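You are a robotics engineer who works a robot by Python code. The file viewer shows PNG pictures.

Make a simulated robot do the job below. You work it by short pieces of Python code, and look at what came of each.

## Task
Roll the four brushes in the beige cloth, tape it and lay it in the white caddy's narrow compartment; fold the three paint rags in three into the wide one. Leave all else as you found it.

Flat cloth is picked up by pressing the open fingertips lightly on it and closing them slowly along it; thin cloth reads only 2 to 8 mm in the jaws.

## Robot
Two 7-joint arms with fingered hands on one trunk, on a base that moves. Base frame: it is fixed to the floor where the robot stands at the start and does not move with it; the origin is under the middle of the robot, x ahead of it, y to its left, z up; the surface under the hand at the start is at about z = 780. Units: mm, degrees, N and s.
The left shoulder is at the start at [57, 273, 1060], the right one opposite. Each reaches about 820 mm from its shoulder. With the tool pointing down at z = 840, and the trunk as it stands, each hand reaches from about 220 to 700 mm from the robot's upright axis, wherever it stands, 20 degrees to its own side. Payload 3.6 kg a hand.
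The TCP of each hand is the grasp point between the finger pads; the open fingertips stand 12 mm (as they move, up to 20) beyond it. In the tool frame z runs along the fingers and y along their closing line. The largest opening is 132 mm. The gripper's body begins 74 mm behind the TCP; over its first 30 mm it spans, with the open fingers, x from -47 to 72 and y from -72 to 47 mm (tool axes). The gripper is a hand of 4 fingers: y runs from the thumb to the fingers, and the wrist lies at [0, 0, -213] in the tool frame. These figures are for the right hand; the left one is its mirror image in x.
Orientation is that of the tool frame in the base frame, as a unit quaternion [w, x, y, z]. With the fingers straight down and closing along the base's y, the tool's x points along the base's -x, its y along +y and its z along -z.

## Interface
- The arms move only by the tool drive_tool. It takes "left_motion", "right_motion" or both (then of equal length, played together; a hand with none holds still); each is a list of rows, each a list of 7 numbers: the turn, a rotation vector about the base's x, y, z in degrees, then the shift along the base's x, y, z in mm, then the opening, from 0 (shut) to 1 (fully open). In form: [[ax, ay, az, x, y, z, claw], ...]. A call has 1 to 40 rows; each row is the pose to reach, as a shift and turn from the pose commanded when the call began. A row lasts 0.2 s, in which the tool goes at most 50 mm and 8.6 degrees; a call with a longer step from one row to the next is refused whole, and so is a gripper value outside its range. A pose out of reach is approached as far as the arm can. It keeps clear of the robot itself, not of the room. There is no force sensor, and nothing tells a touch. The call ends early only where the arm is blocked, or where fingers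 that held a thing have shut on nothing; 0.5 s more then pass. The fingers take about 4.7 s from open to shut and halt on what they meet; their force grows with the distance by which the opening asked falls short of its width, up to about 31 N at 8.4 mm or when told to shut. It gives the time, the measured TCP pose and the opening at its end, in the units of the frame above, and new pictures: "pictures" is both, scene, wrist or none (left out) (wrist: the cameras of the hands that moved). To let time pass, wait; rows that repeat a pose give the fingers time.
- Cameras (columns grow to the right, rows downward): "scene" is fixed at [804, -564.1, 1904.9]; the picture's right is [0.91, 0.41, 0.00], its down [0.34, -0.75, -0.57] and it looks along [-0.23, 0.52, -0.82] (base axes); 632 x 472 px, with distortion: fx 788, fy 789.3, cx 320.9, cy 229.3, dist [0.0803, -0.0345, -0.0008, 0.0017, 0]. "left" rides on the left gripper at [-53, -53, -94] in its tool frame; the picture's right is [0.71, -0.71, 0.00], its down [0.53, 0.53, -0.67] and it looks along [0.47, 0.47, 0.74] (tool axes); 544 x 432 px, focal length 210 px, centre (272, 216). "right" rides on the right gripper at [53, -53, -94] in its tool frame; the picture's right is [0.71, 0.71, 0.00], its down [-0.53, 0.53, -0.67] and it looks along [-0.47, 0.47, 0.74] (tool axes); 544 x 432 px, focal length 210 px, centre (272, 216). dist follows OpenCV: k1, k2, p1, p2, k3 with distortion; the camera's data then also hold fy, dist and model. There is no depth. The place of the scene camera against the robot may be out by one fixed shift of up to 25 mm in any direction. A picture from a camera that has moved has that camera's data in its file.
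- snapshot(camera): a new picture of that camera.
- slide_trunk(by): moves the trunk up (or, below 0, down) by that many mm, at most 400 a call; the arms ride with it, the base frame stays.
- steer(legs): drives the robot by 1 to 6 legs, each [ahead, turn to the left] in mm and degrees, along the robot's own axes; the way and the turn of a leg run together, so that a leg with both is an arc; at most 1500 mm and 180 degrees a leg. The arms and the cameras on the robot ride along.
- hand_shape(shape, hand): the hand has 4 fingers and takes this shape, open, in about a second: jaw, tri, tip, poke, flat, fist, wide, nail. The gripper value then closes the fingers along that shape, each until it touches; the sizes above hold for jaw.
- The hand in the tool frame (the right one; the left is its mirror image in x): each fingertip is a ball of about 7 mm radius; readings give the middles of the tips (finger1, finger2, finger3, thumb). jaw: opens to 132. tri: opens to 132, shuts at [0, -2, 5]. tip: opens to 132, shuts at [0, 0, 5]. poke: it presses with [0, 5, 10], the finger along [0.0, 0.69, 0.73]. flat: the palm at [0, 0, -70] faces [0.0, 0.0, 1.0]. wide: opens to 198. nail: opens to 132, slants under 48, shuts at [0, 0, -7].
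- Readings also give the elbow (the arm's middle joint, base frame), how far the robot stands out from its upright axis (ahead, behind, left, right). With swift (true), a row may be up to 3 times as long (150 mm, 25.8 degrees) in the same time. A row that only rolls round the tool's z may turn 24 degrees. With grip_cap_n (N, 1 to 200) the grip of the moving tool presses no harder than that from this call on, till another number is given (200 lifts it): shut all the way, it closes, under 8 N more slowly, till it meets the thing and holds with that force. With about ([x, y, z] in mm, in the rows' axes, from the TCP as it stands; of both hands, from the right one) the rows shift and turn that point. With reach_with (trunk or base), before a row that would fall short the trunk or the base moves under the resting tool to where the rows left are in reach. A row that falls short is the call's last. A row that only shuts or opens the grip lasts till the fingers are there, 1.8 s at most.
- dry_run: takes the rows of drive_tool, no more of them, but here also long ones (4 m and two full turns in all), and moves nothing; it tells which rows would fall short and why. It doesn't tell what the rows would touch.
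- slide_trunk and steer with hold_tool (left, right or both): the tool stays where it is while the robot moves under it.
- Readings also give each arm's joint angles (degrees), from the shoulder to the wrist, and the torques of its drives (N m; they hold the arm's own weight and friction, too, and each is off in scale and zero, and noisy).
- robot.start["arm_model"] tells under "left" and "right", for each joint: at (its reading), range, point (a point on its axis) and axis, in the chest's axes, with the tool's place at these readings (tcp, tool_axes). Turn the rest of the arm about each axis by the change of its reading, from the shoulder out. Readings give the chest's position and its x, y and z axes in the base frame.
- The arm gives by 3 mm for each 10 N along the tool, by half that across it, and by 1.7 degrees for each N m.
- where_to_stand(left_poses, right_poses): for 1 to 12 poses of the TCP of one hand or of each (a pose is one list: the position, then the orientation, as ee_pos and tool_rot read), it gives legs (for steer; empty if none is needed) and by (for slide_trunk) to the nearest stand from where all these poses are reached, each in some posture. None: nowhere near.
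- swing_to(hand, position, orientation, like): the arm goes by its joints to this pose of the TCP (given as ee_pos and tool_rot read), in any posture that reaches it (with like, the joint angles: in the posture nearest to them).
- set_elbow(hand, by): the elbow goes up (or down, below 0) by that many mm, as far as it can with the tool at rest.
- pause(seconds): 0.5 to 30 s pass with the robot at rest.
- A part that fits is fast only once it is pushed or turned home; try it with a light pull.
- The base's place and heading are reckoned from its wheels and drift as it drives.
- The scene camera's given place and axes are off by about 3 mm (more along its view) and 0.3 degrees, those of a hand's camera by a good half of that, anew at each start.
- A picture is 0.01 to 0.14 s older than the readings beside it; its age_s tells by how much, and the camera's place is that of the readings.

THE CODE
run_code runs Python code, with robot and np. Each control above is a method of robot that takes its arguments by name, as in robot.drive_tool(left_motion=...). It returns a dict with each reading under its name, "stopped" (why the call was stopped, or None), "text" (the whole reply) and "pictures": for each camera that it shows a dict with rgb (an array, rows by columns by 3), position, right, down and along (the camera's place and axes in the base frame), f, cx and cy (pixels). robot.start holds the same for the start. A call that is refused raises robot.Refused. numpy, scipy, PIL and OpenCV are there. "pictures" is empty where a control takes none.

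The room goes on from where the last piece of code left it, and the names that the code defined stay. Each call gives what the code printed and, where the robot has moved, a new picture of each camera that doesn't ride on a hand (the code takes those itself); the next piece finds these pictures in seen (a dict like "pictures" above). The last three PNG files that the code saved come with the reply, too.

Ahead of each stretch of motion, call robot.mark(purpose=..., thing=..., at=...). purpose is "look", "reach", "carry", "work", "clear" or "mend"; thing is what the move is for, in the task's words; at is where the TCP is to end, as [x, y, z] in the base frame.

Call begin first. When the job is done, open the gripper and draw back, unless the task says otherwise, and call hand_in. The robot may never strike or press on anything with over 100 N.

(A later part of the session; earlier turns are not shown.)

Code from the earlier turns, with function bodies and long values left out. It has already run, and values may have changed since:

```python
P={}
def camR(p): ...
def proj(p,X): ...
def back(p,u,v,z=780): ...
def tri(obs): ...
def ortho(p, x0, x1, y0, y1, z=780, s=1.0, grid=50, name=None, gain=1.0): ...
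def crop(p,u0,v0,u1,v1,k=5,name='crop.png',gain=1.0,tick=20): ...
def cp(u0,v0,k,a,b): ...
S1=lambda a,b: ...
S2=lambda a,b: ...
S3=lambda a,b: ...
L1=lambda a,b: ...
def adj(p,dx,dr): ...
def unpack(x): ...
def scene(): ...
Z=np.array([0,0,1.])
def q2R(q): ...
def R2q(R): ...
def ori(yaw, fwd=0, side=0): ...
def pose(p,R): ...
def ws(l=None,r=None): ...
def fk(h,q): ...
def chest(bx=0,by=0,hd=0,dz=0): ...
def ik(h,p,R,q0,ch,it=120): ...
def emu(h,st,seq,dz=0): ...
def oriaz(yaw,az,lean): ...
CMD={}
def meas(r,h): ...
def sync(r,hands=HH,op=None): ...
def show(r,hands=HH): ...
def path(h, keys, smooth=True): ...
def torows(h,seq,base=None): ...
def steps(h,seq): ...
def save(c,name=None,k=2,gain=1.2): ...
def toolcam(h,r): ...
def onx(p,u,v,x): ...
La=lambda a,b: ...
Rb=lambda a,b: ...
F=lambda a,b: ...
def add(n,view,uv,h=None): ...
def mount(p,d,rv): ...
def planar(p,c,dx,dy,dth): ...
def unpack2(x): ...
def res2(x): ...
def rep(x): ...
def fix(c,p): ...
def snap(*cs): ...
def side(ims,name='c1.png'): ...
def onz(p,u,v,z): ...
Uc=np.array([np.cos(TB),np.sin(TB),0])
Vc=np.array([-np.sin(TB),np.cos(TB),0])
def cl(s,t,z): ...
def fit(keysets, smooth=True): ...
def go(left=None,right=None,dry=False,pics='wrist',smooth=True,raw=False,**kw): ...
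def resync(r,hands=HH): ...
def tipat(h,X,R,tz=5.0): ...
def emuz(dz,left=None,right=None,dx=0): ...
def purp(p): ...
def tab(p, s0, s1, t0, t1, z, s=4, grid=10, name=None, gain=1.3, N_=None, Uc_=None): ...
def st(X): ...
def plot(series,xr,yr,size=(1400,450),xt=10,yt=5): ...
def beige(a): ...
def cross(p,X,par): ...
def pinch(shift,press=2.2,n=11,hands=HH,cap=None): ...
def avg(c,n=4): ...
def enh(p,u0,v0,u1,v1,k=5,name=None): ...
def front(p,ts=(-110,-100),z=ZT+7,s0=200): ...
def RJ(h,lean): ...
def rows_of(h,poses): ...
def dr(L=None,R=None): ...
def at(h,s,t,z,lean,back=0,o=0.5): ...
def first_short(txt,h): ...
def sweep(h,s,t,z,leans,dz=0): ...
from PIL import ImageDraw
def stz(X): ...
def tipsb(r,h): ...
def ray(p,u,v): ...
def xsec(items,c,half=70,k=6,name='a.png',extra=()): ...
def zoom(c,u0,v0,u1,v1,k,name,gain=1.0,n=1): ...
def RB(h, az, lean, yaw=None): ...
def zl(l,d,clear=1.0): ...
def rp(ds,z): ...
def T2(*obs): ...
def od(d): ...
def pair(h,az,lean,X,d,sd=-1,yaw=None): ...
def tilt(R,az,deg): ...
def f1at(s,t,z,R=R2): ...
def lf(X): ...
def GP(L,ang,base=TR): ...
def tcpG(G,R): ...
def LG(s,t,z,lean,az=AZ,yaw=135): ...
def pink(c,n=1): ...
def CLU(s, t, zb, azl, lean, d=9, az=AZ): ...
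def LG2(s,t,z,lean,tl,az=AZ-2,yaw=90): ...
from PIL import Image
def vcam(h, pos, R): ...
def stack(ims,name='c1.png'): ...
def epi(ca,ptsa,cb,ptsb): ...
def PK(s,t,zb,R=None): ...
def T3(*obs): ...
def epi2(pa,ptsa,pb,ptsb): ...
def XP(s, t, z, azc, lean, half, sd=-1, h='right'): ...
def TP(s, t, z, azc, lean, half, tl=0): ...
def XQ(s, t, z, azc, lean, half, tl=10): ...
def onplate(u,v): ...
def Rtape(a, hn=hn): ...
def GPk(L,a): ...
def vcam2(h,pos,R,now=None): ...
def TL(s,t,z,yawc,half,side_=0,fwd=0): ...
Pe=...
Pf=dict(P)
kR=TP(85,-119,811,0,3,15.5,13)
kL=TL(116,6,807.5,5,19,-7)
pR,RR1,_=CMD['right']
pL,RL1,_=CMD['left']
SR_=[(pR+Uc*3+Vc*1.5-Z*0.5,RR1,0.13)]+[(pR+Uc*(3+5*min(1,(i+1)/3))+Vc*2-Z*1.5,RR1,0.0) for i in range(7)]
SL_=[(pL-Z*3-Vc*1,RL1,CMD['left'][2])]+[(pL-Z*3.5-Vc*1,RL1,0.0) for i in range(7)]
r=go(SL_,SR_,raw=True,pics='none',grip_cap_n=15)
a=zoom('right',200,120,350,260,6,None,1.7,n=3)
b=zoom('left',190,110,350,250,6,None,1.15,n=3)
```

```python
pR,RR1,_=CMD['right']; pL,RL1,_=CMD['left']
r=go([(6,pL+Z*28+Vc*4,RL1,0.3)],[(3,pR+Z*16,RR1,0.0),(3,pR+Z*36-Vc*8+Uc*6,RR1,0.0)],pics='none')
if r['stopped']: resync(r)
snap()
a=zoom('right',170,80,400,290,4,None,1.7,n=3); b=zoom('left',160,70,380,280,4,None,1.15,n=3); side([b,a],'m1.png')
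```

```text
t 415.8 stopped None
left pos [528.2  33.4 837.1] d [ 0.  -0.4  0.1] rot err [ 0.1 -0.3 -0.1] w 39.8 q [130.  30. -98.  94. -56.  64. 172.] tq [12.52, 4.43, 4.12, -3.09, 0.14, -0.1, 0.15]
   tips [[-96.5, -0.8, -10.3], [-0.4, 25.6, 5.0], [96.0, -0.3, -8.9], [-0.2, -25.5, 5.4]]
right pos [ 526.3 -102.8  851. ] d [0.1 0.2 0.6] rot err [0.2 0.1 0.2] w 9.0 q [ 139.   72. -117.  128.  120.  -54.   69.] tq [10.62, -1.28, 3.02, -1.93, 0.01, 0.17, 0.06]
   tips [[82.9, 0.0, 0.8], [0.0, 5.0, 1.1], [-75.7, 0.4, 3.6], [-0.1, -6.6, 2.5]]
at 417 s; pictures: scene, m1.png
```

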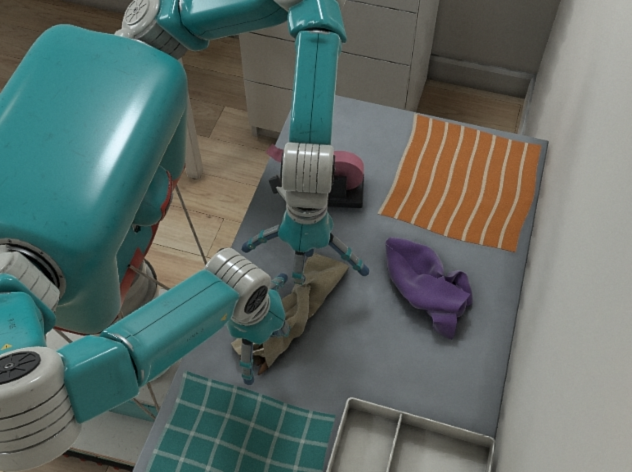

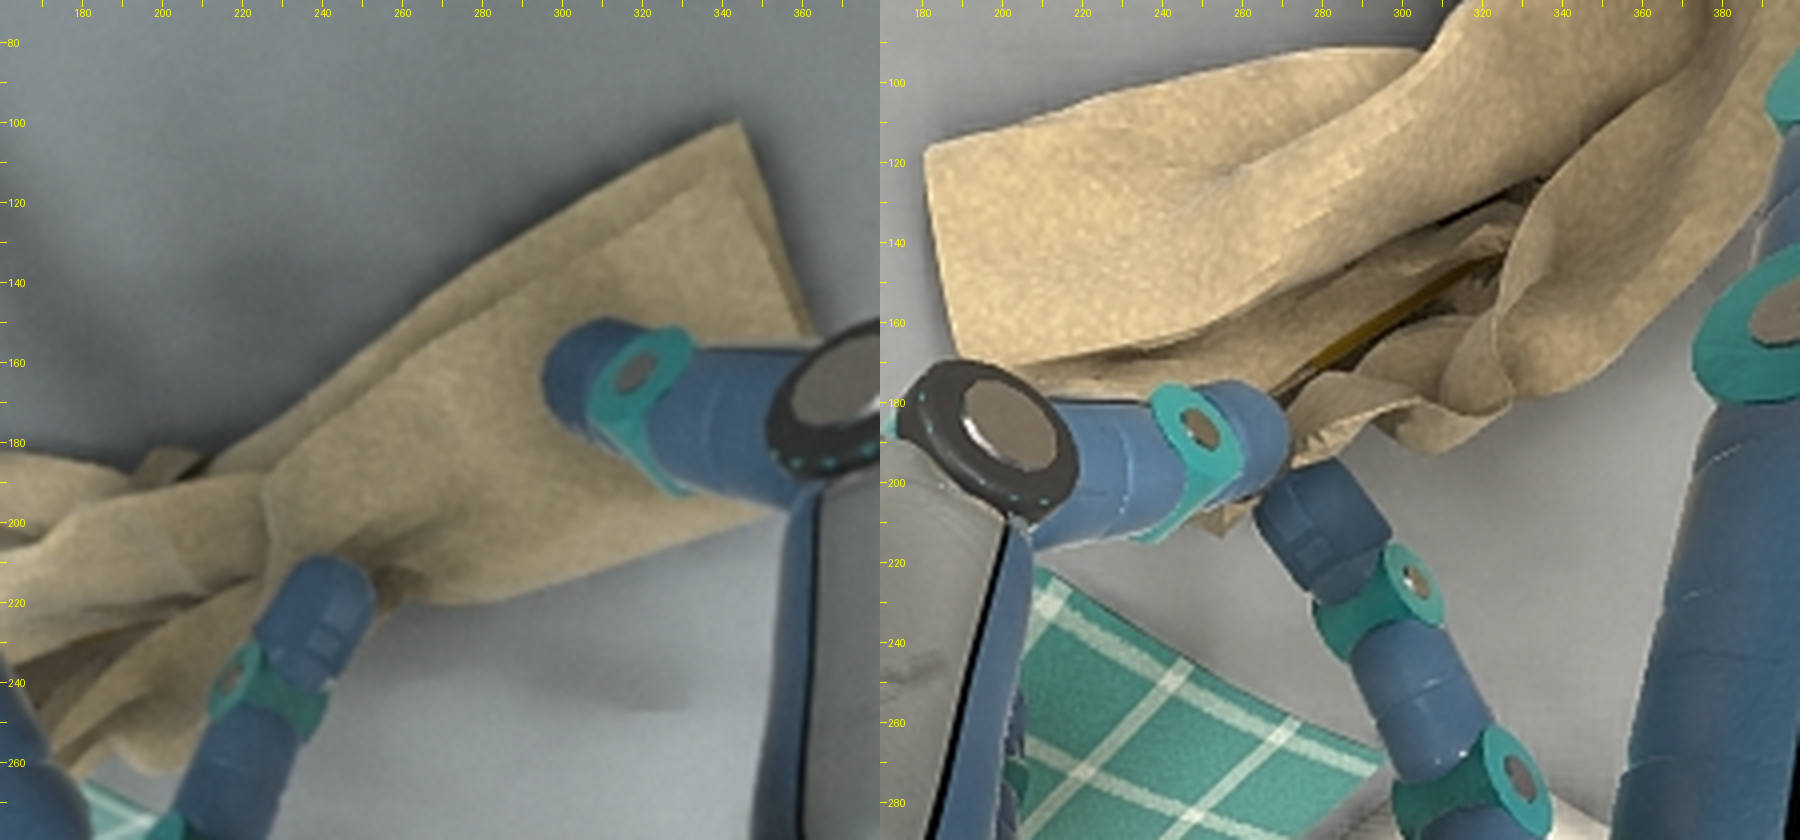

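```python
kR1=TP(130,-140,856,-8,0,7,13); kR2=TP(172,-158,840,-12,-8,7,12)
robot.mark(purpose='mend',thing='beige cloth',at=list(map(float,kR2[0])))
kL=TL(105,-5,872,-5,26,-8)
Rk=[(4,kR1[0],kR1[1],0.0),(5,kR2[0],kR2[1],0.0)]; Lk=[(9,*kL)]
t=go(Lk,Rk,dry=True)
if t.startswith('every'):
    r=go(Lk,Rk,pics='none'); snap()
    a=zoom('right',100,20,480,290,3,None,1.6,n=3); b=zoom('left',110,40,380,300,3,None,1.15,n=3); side([b,a],'m1.png')
    stack([tab(P['left'],30,200,-190,110,795,s=4,gain=1.0,grid=20),tab(P['right'],30,200,-190,110,795,s=4,gain=1.5,grid=20)],'m2.png')
```

```text
9 rows {'left': (np.float64(4.9), np.float64(1.1)), 'right': (np.float64(11.2), np.float64(2.0))}
every row is in reach
left fingertips at the last pose, as now bent (base frame): [[423.0, 17.0, 885.0], [519.0, -8.0, 875.0], [614.0, 22.0, 887.0], [518.0, 44.0, 868.0]]
right fingertips at the last pose, as now bent (base frame): [[611.0, -47.0, 862.0], [608.0, -127.0, 843.0], [596.0, -200.0, 826.0], [596.0, -126.0, 843.0]]
t 419.2 stopped None
left pos [518.9  19.1 877. ] d [0.1 0.4 0. ] rot err [0.  0.1 0.1] w 38.2 q [132.  30. -94.  92. -54.  68. 163.] tq [12.2, 5.54, 4.1, -2.82, 0.14, -0.07, 0.17]
   tips [[-96.5, -0.8, -10.3], [-0.4, 25.3, 4.7], [96.0, -0.3, -8.9], [-0.3, -24.9, 4.4]]
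right pos [ 603.8 -127.5  845.6] d [0.7 0.1 0.8] rot err [0.  0.3 0. ] w 9.0 q [ 130.   69. -117.  105.  133.  -65.   57.] tq [14.01, 0.82, 3.43, -1.88, 0.19, 0.06, 0.04]
   tips [[82.9, 0.0, 0.8], [0.0, 5.0, 1.1], [-75.7, 0.4, 3.6], [-0.1, -6.6, 2.5]]
at 419 s; pictures: scene, m1.png, m2.png
```

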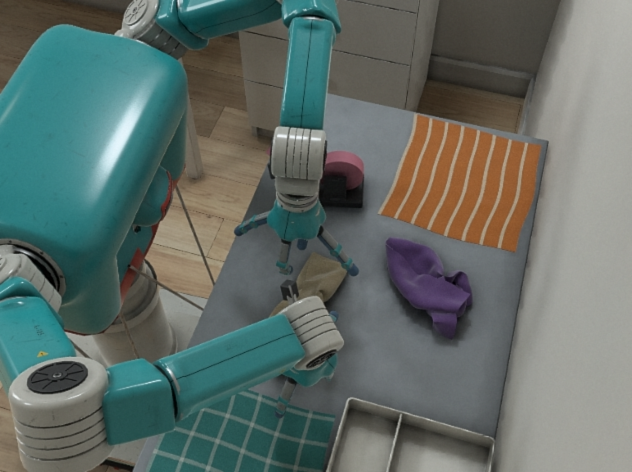

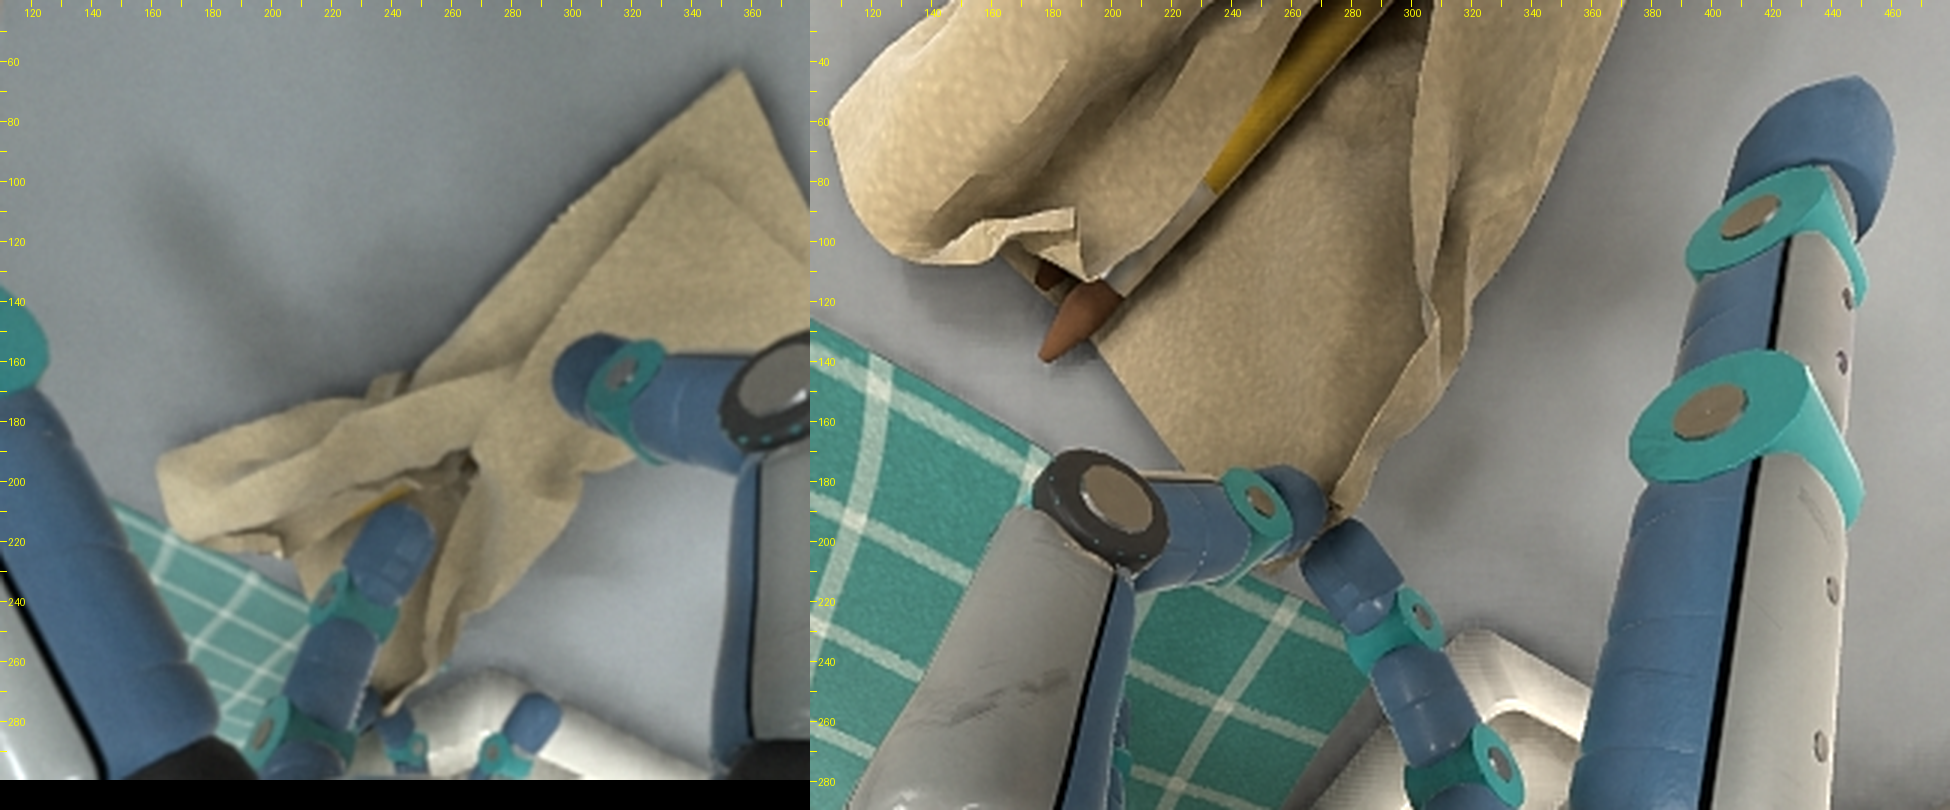

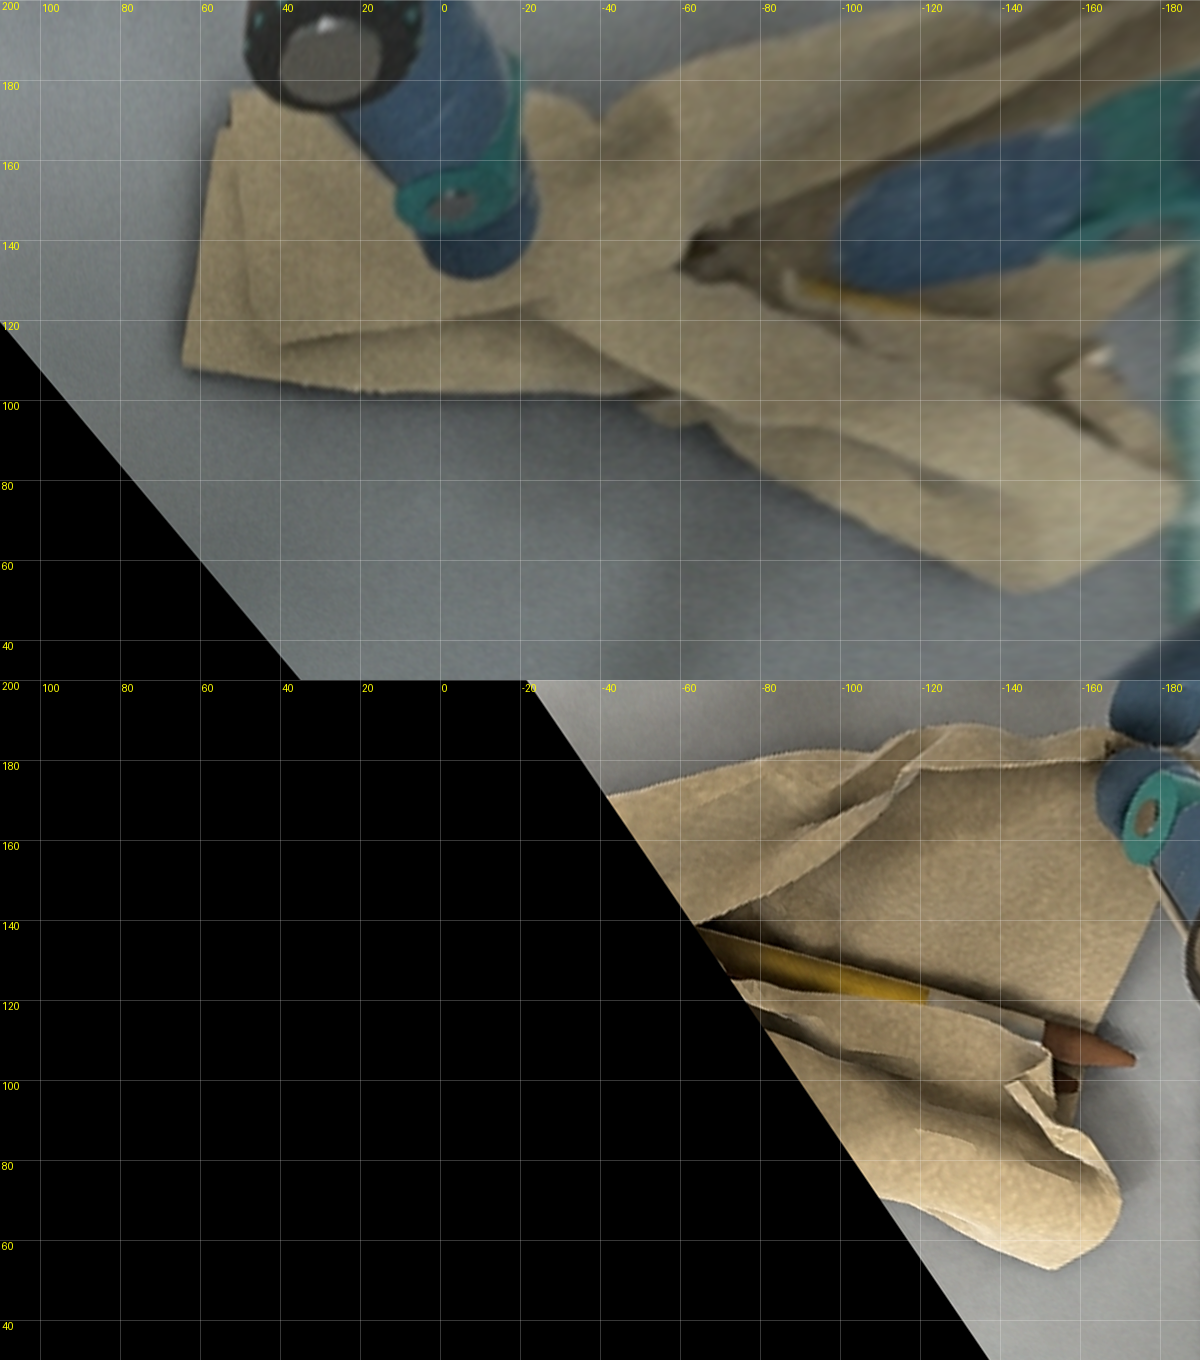

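```python
def TQ(s,t,z,azc,lean,half,tl=0):
    # left hand, tip pinch with finger2 on the near side; (s,t,z) = middle between the tips; lean>0 wrist back; tl>0 wrist to the left
    az=6.4+azc; R=tilt(oriaz(az+90,az,lean),az,-tl)
    return (cl(s,t,z)-R.apply([0,0,5]),R,max((2*half-14)/132,0.0))
kL=TQ(112,18,842,14,22,22,8)
print([stz(kL[0]+kL[1].apply(x)).round() for x in ([94,0,-7],[-94,0,-7],[0,22,5],[0,-22,5],[-53,-53,-94])])
robot.mark(purpose='mend',thing='beige cloth',at=list(map(float,cl(118,20,805))))
Lk=[(7,cl(108,8,872),TQ(0,0,0,35,12,22,8)[1],0.26),(5,*kL)]
t=go(Lk,None,dry=True)
if t.startswith('every'):
    Pe=dict(P)
    r=go(Lk,None,pics='none'); snap()
    b=zoom('left',130,60,400,280,5,'m1.png',1.15,n=4)
```

```text
[array([130., -72., 866.]), array([ 85., 109., 840.]), array([ 92.,  12., 834.]), array([132.,  24., 850.]), array([107.,  87., 945.])]
12 rows {'left': (np.float64(7.2), np.float64(7.5))}
every row is in reach
left fingertips at the last pose, as now bent (base frame): [[484.0, 131.0, 842.0], [502.0, 32.0, 832.0], [551.0, -48.0, 868.0], [544.0, 51.0, 851.0]]
t 422.3 stopped None
left pos [521.5  41.7 846.8] d [0.2 0.1 0.2] rot err [ 0.   0.  -0.1] w 29.6 q [134.  30. -96. 110. -84.  66. 120.] tq [11.85, 4.99, 4.04, -2.14, -0.11, 0.09, 0.19]
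   tips [[-96.3, 0.0, -9.4], [0.1, 20.6, 5.6], [94.0, -0.3, -6.7], [-0.7, -20.6, 4.6]]
at 422 s; pictures: scene, m1.png
```

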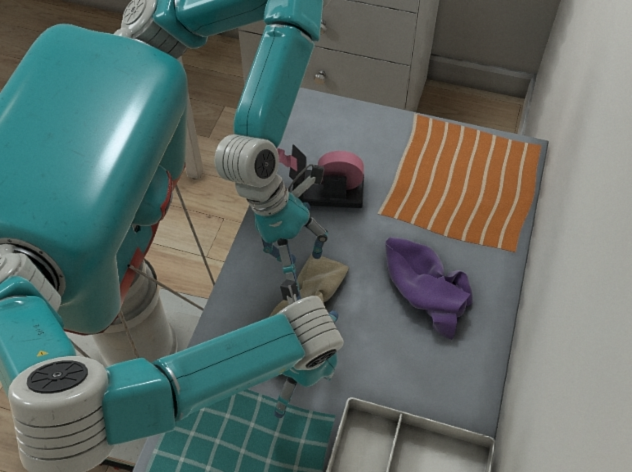

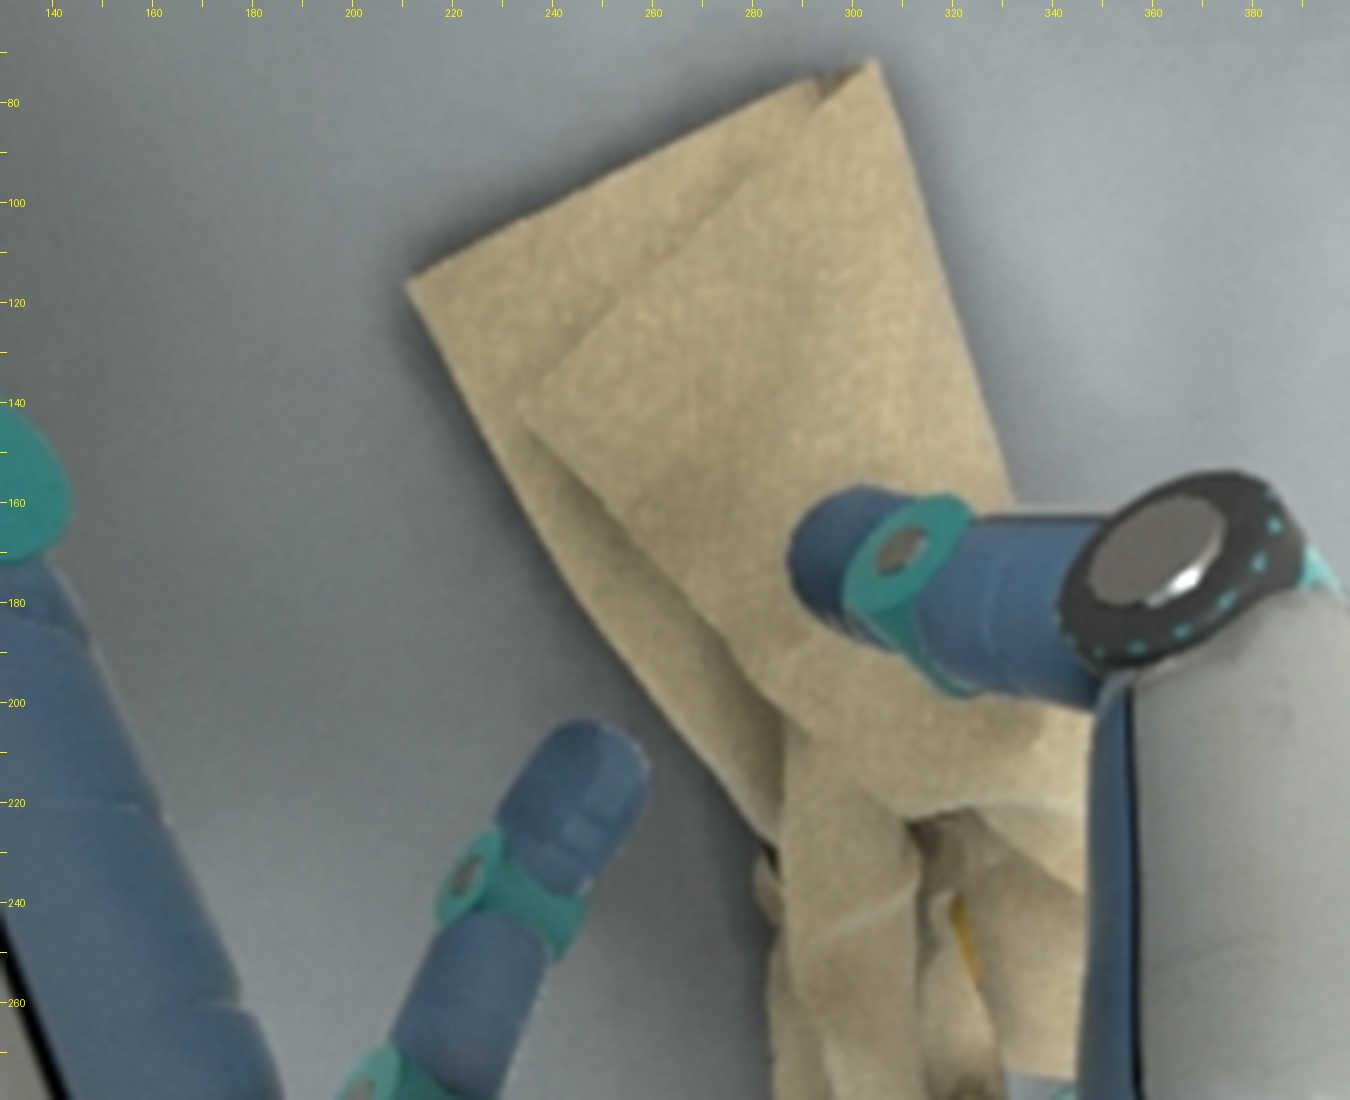

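```python
T3((Pe['left'],333,95),(P['left'],233,141)); T3((Pe['left'],356,62),(P['left'],210.5,116)); T3((Pe['left'],285,160),(P['left'],285,203))
epi2(P['left'],[(245,154),(258,169),(270,184),(280,197)],Pe['left'],[(333,95),(320,114),(305,135),(292,152),(285,160)])
I=Image.fromarray(Pe['left']['rgb'][40:220,230:410]).resize((1080,1080),Image.LANCZOS); d=ImageDraw.Draw(I)
for u in range(240,410,20): d.text(((u-230)*6,0),str(u),fill='yellow')
for v in range(60,220,20): d.text((0,(v-40)*6),str(v),fill='yellow')
I.save('m1.png')
```

```text
[115.9  42.1 787.6] [0. 0.]
[113.   63.8 783.2] [1. 1.]
[119.2 -12.9 810.1] [1.2 1.2]
(245, 154) [322. 111.] [117.5  30.1 790.8] [0.2 0.2]
(258, 169) [311. 127.] [118.5  17.3 796.5] [0.2 0.2]
(270, 184) [299. 143.] [119.1   3.6 802.1] [0.1 0.1]
(280, 197) [288. 156.] [119.7  -9.5 805.9] [0. 0.]
at 422 s; pictures: m1.png
```

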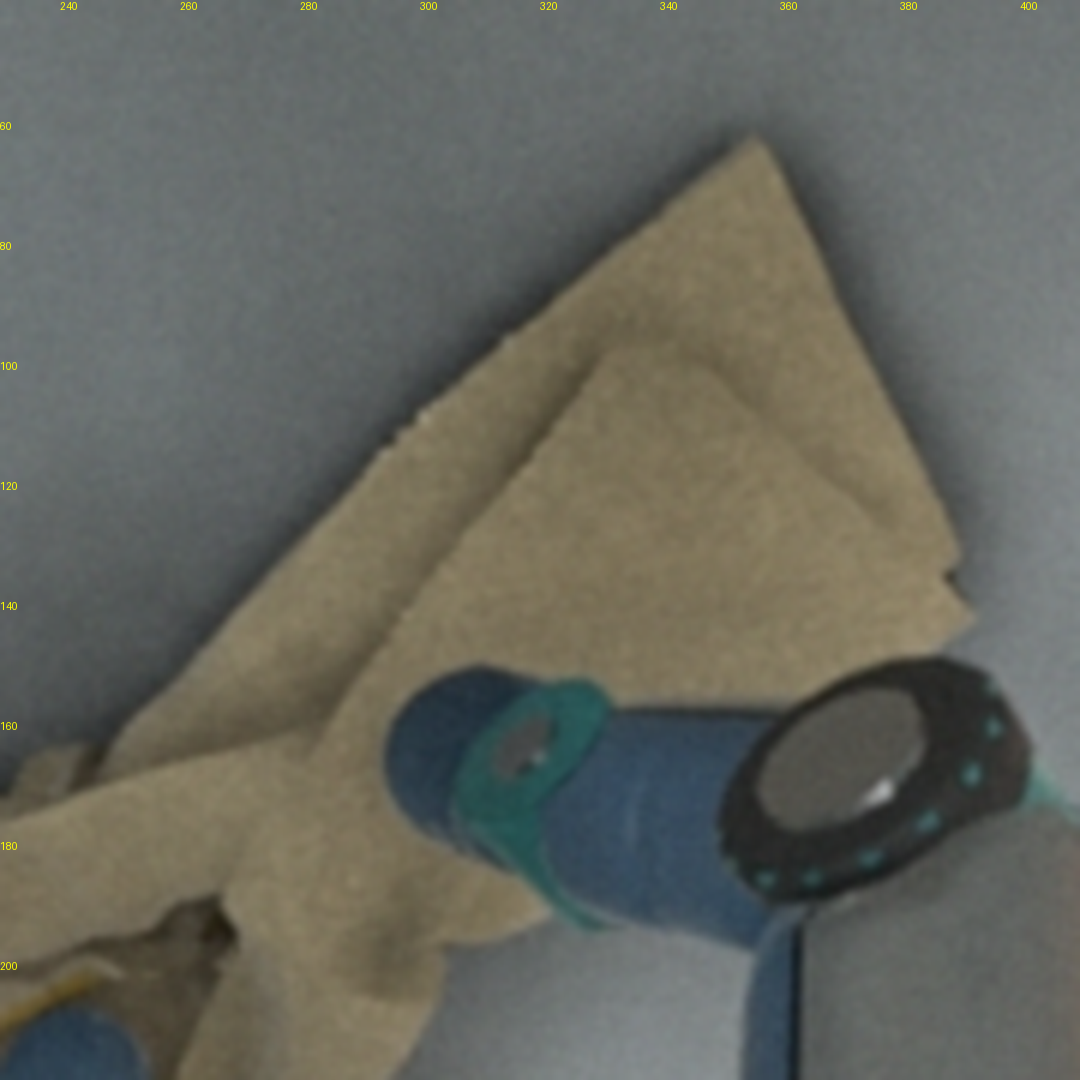

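```python
def TN(s,t,z,azc=14,lean=22,half=20,tl=8):
    # (s,t,z) is the middle of the near tip (finger2) of the left hand
    p,R,o=TQ(s,t,z,azc,lean,half,tl); return (p-R.apply([0,half,0]),R,o)
Lk=[(4,*TN(100,4,803)),(2,*TN(104,4,794.5)),(4,*TN(121,9,794.5)),(3,*TN(124,21,794.5))]
t=go(Lk,None,dry=True)
if t.startswith('every'):
    r=go(Lk,None,pics='none'); snap(); print([np.round(x,1) for x in tipsb(r,'left')])
    b=zoom('left',130,60,400,280,5,'m1.png',1.15,n=4)
```

```text
13 rows {'left': (np.float64(10.3), np.float64(0.0))}
every row is in reach
left fingertips at the last pose, as now bent (base frame): [[513.0, 142.0, 801.0], [534.0, 46.0, 794.0], [579.0, -34.0, 826.0], [570.0, 61.0, 809.0]]
t 425.4 stopped None
left pos [550.   53.3 806.4] d [ 0.1 -0.1 -0.1] rot err [-0.  0.  0.] w 24.2 q [ 129.   28. -100.  108.  -90.   62.  119.] tq [12.17, 5.03, 4.26, -2.15, -0.16, 0.01, 0.2]
   tips [[-93.4, 0.0, -6.8], [0.6, 18.9, 4.8], [92.6, 0.1, -7.0], [-0.3, -19.0, 6.5]]
[array([114.8, 116.6, 799.6]), array([125.1,  20.6, 795.1]), array([159.2, -62.2, 825.7]), array([159.2,  31.9, 807.4])]
at 425 s; pictures: scene, m1.png
```

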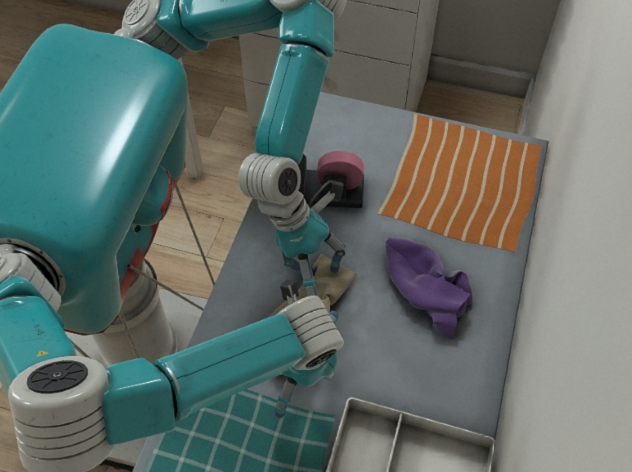

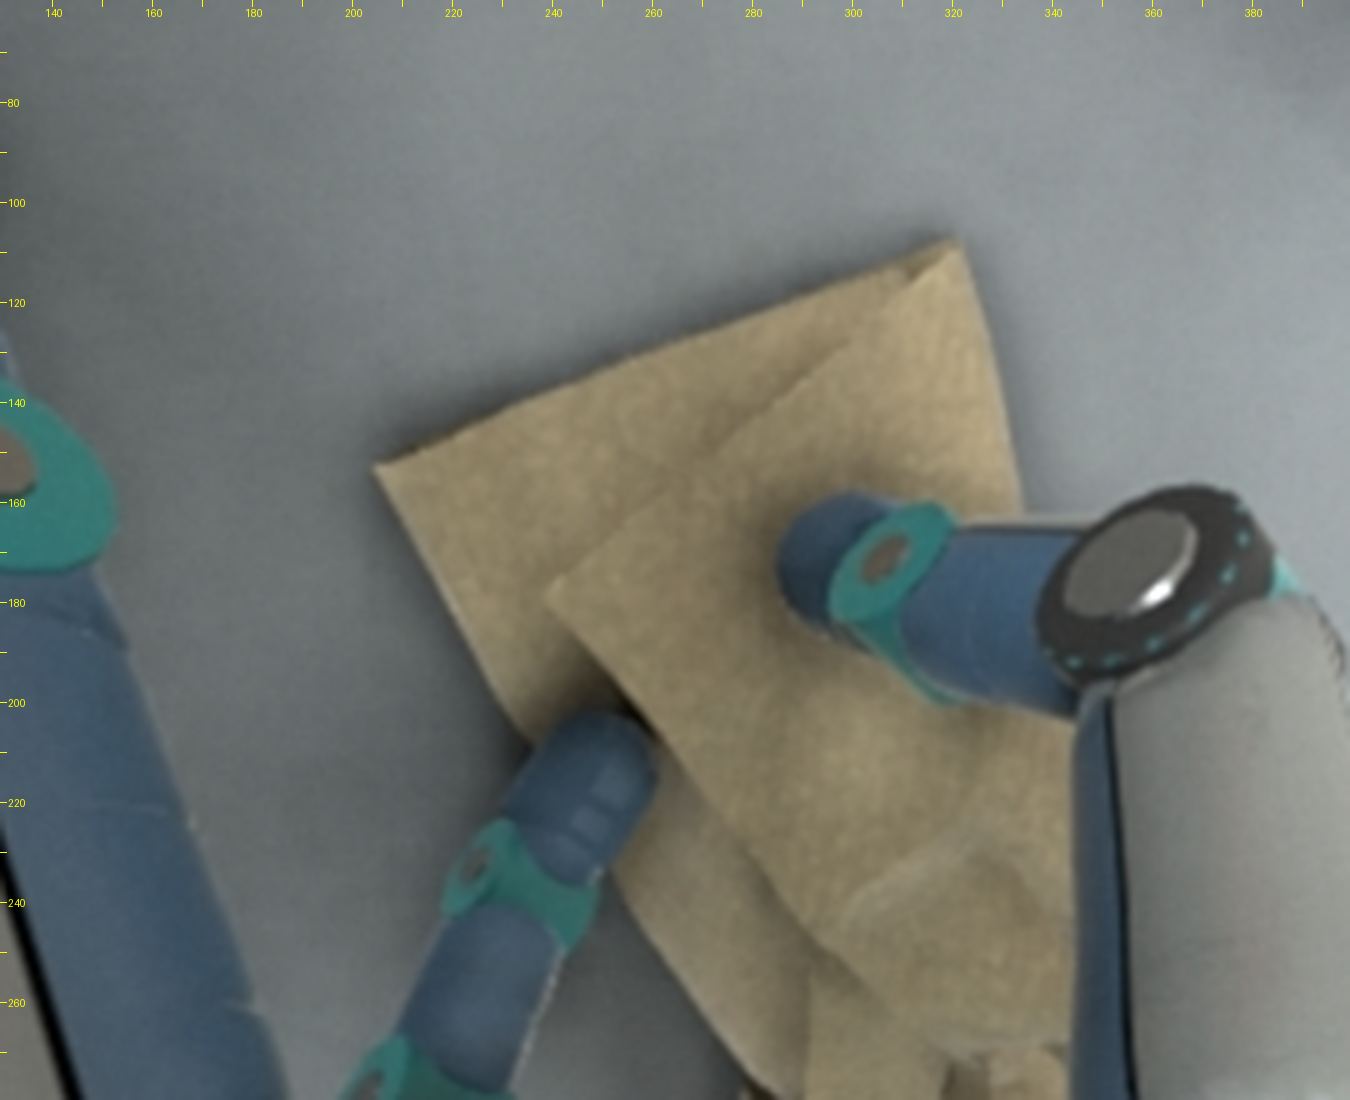

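```python
k=TN(110,4,797,14,33,25,7)
print([stz(k[0]+k[1].apply(x)).round() for x in ([94,0,-7],[-94,0,-7],[0,25,5],[0,-25,5])])
Lk=[(5,*k)]
t=go(Lk,None,dry=True)
if t.startswith('every'):
    Pe=dict(P)
    r=go(Lk,None,pics='none'); snap(); print([np.round(x,1) for x in tipsb(r,'left')])
    b=zoom('left',170,90,400,290,6,'m1.png',1.15,n=4)
    c=zoom('right',250,0,544,200,4,'m2.png',1.6)
```

```text
[array([146., -80., 832.]), array([101., 101., 809.]), array([110.,   4., 797.]), array([150.,  17., 824.])]
5 rows {'left': (np.float64(4.4), np.float64(2.2))}
every row is in reach
left fingertips at the last pose, as now bent (base frame): [[503.0, 122.0, 809.0], [527.0, 30.0, 800.0], [567.0, -51.0, 832.0], [557.0, 43.0, 820.0]]
t 426.8 stopped None
left pos [539.4  35.4 815.1] d [ 0.2 -0.5  0.4] rot err [ 0.2 -0.1 -0.2] w 34.7 q [ 135.   22. -101.  110.  -97.   67.  131.] tq [10.62, 5.42, 3.17, -2.76, -0.27, 0.19, 0.13]
   tips [[-93.4, 0.0, -6.8], [-0.3, 24.2, 5.2], [92.6, 0.1, -7.0], [-0.2, -25.0, 6.2]]
[array([101.4,  99.8, 809.6]), array([110.8,   4.1, 797.6]), array([145.3, -79.6, 831.9]), array([150.6,  17. , 823.5])]
at 427 s; pictures: scene, m1.png, m2.png
```

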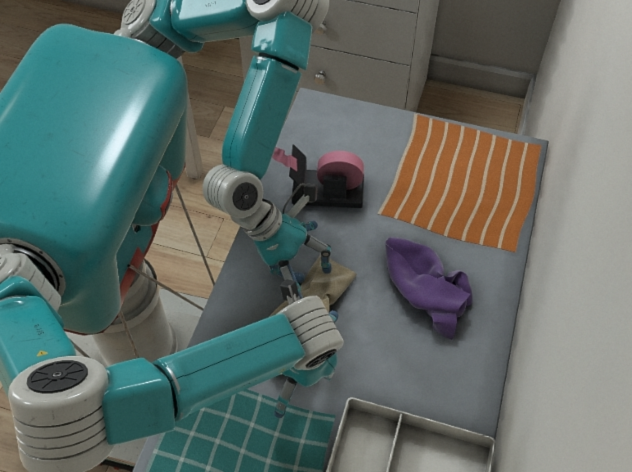

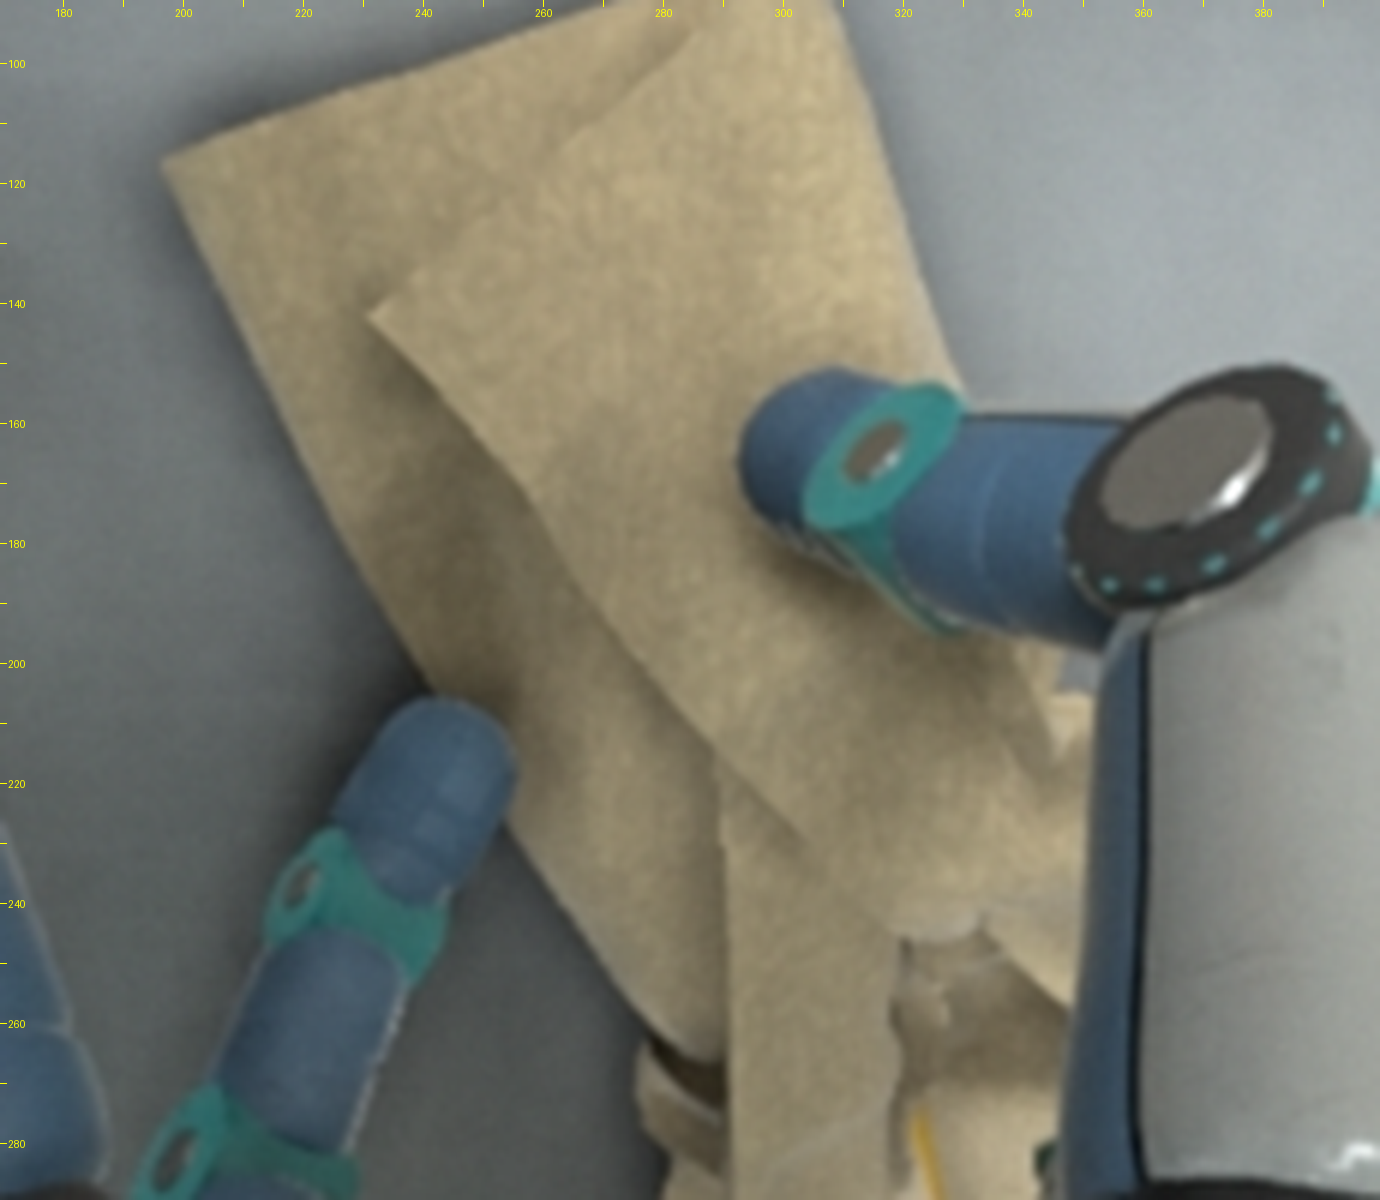

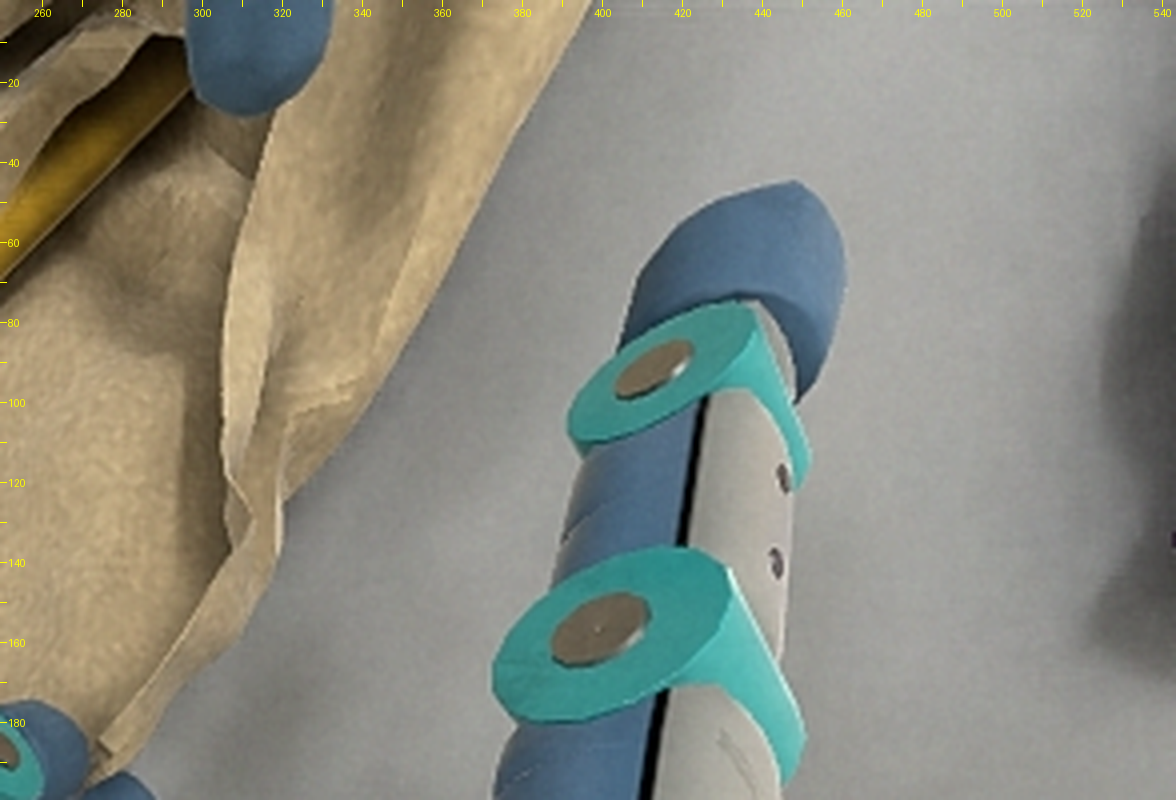

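```python
A_=(14,33,25,7)
Lk=[(2,*TN(114,8,793.2,*A_)),(4,*TN(131,13,793.4,*A_))]
r=go(Lk,None,pics='none'); snap(); print([np.round(x,1) for x in tipsb(r,'left')])
b=zoom('left',170,90,400,290,6,'m1.png',1.15,n=4)
```

```text
t 428.3 stopped None
left pos [559.1  47.2 811.4] d [ 0.  -0.   0.3] rot err [ 0.2  0.  -0.1] w 34.7 q [ 133.   23. -103.  108.  -98.   66.  128.] tq [11.7, 5.9, 3.9, -2.69, -0.14, 0.17, 0.06]
   tips [[-93.4, 0.0, -6.8], [-0.3, 24.2, 5.2], [92.6, 0.1, -7.0], [-0.2, -25.0, 6.2]]
[array([122.2, 109.3, 805.9]), array([131.7,  13.6, 793.9]), array([166.3, -70. , 828.2]), array([171.5,  26.5, 819.7])]
at 428 s; pictures: scene, m1.png
```

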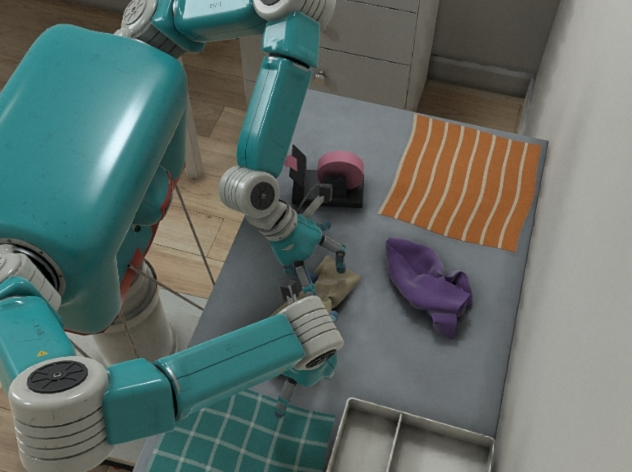

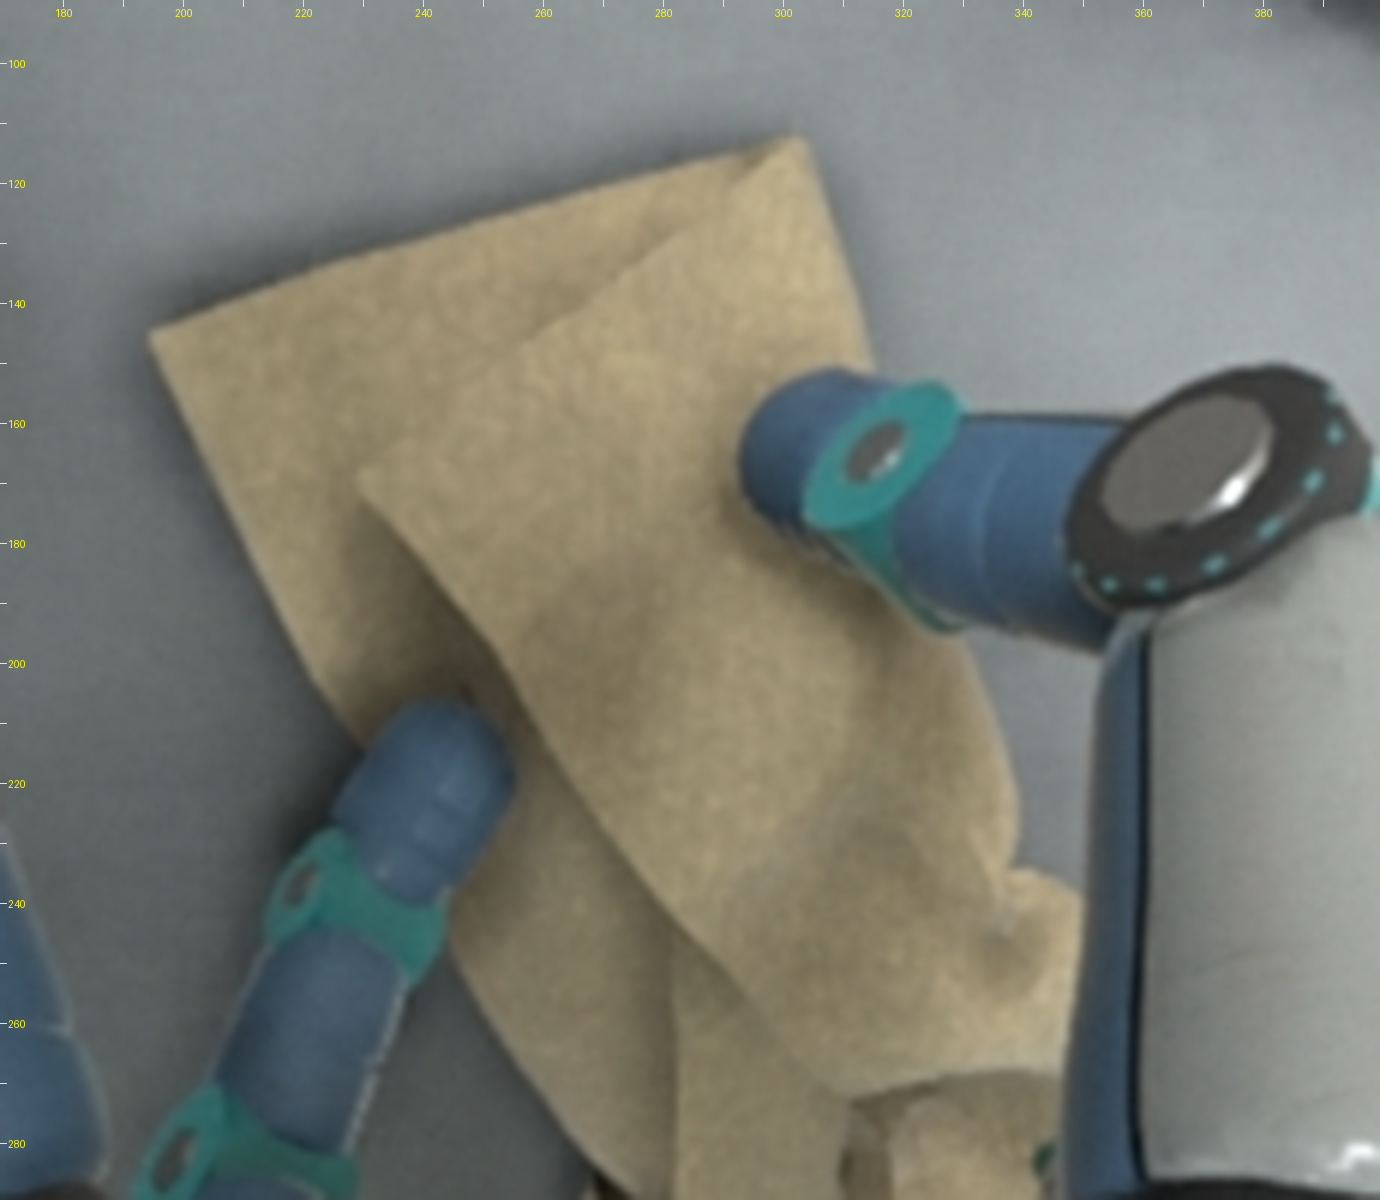

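```python
for uv in [(229,169),(245,193),(258,212),(275,235)]:
    print(uv,[stz(back(P['left'],*uv,z)).round(1) for z in (797,803,809)])
zoom('scene',285,235,370,320,11,'m1.png',1.5,n=6)
```

```text
(229, 169) [array([142.9,  46.4, 797. ]), array([142. ,  48.3, 803. ]), array([141.1,  50.2, 809. ])]
(245, 193) [array([141.7,  29.3, 797. ]), array([140.9,  32. , 803. ]), array([140.1,  34.8, 809. ])]
(258, 212) [array([140.9,  13.4, 797. ]), array([140.1,  17. , 803. ]), array([139.3,  20.6, 809. ])]
(275, 235) [array([140.3,  -9.8, 797. ]), array([139.6,  -5. , 803. ]), array([138.8,  -0.2, 809. ])]
at 428 s; pictures: m1.png
```

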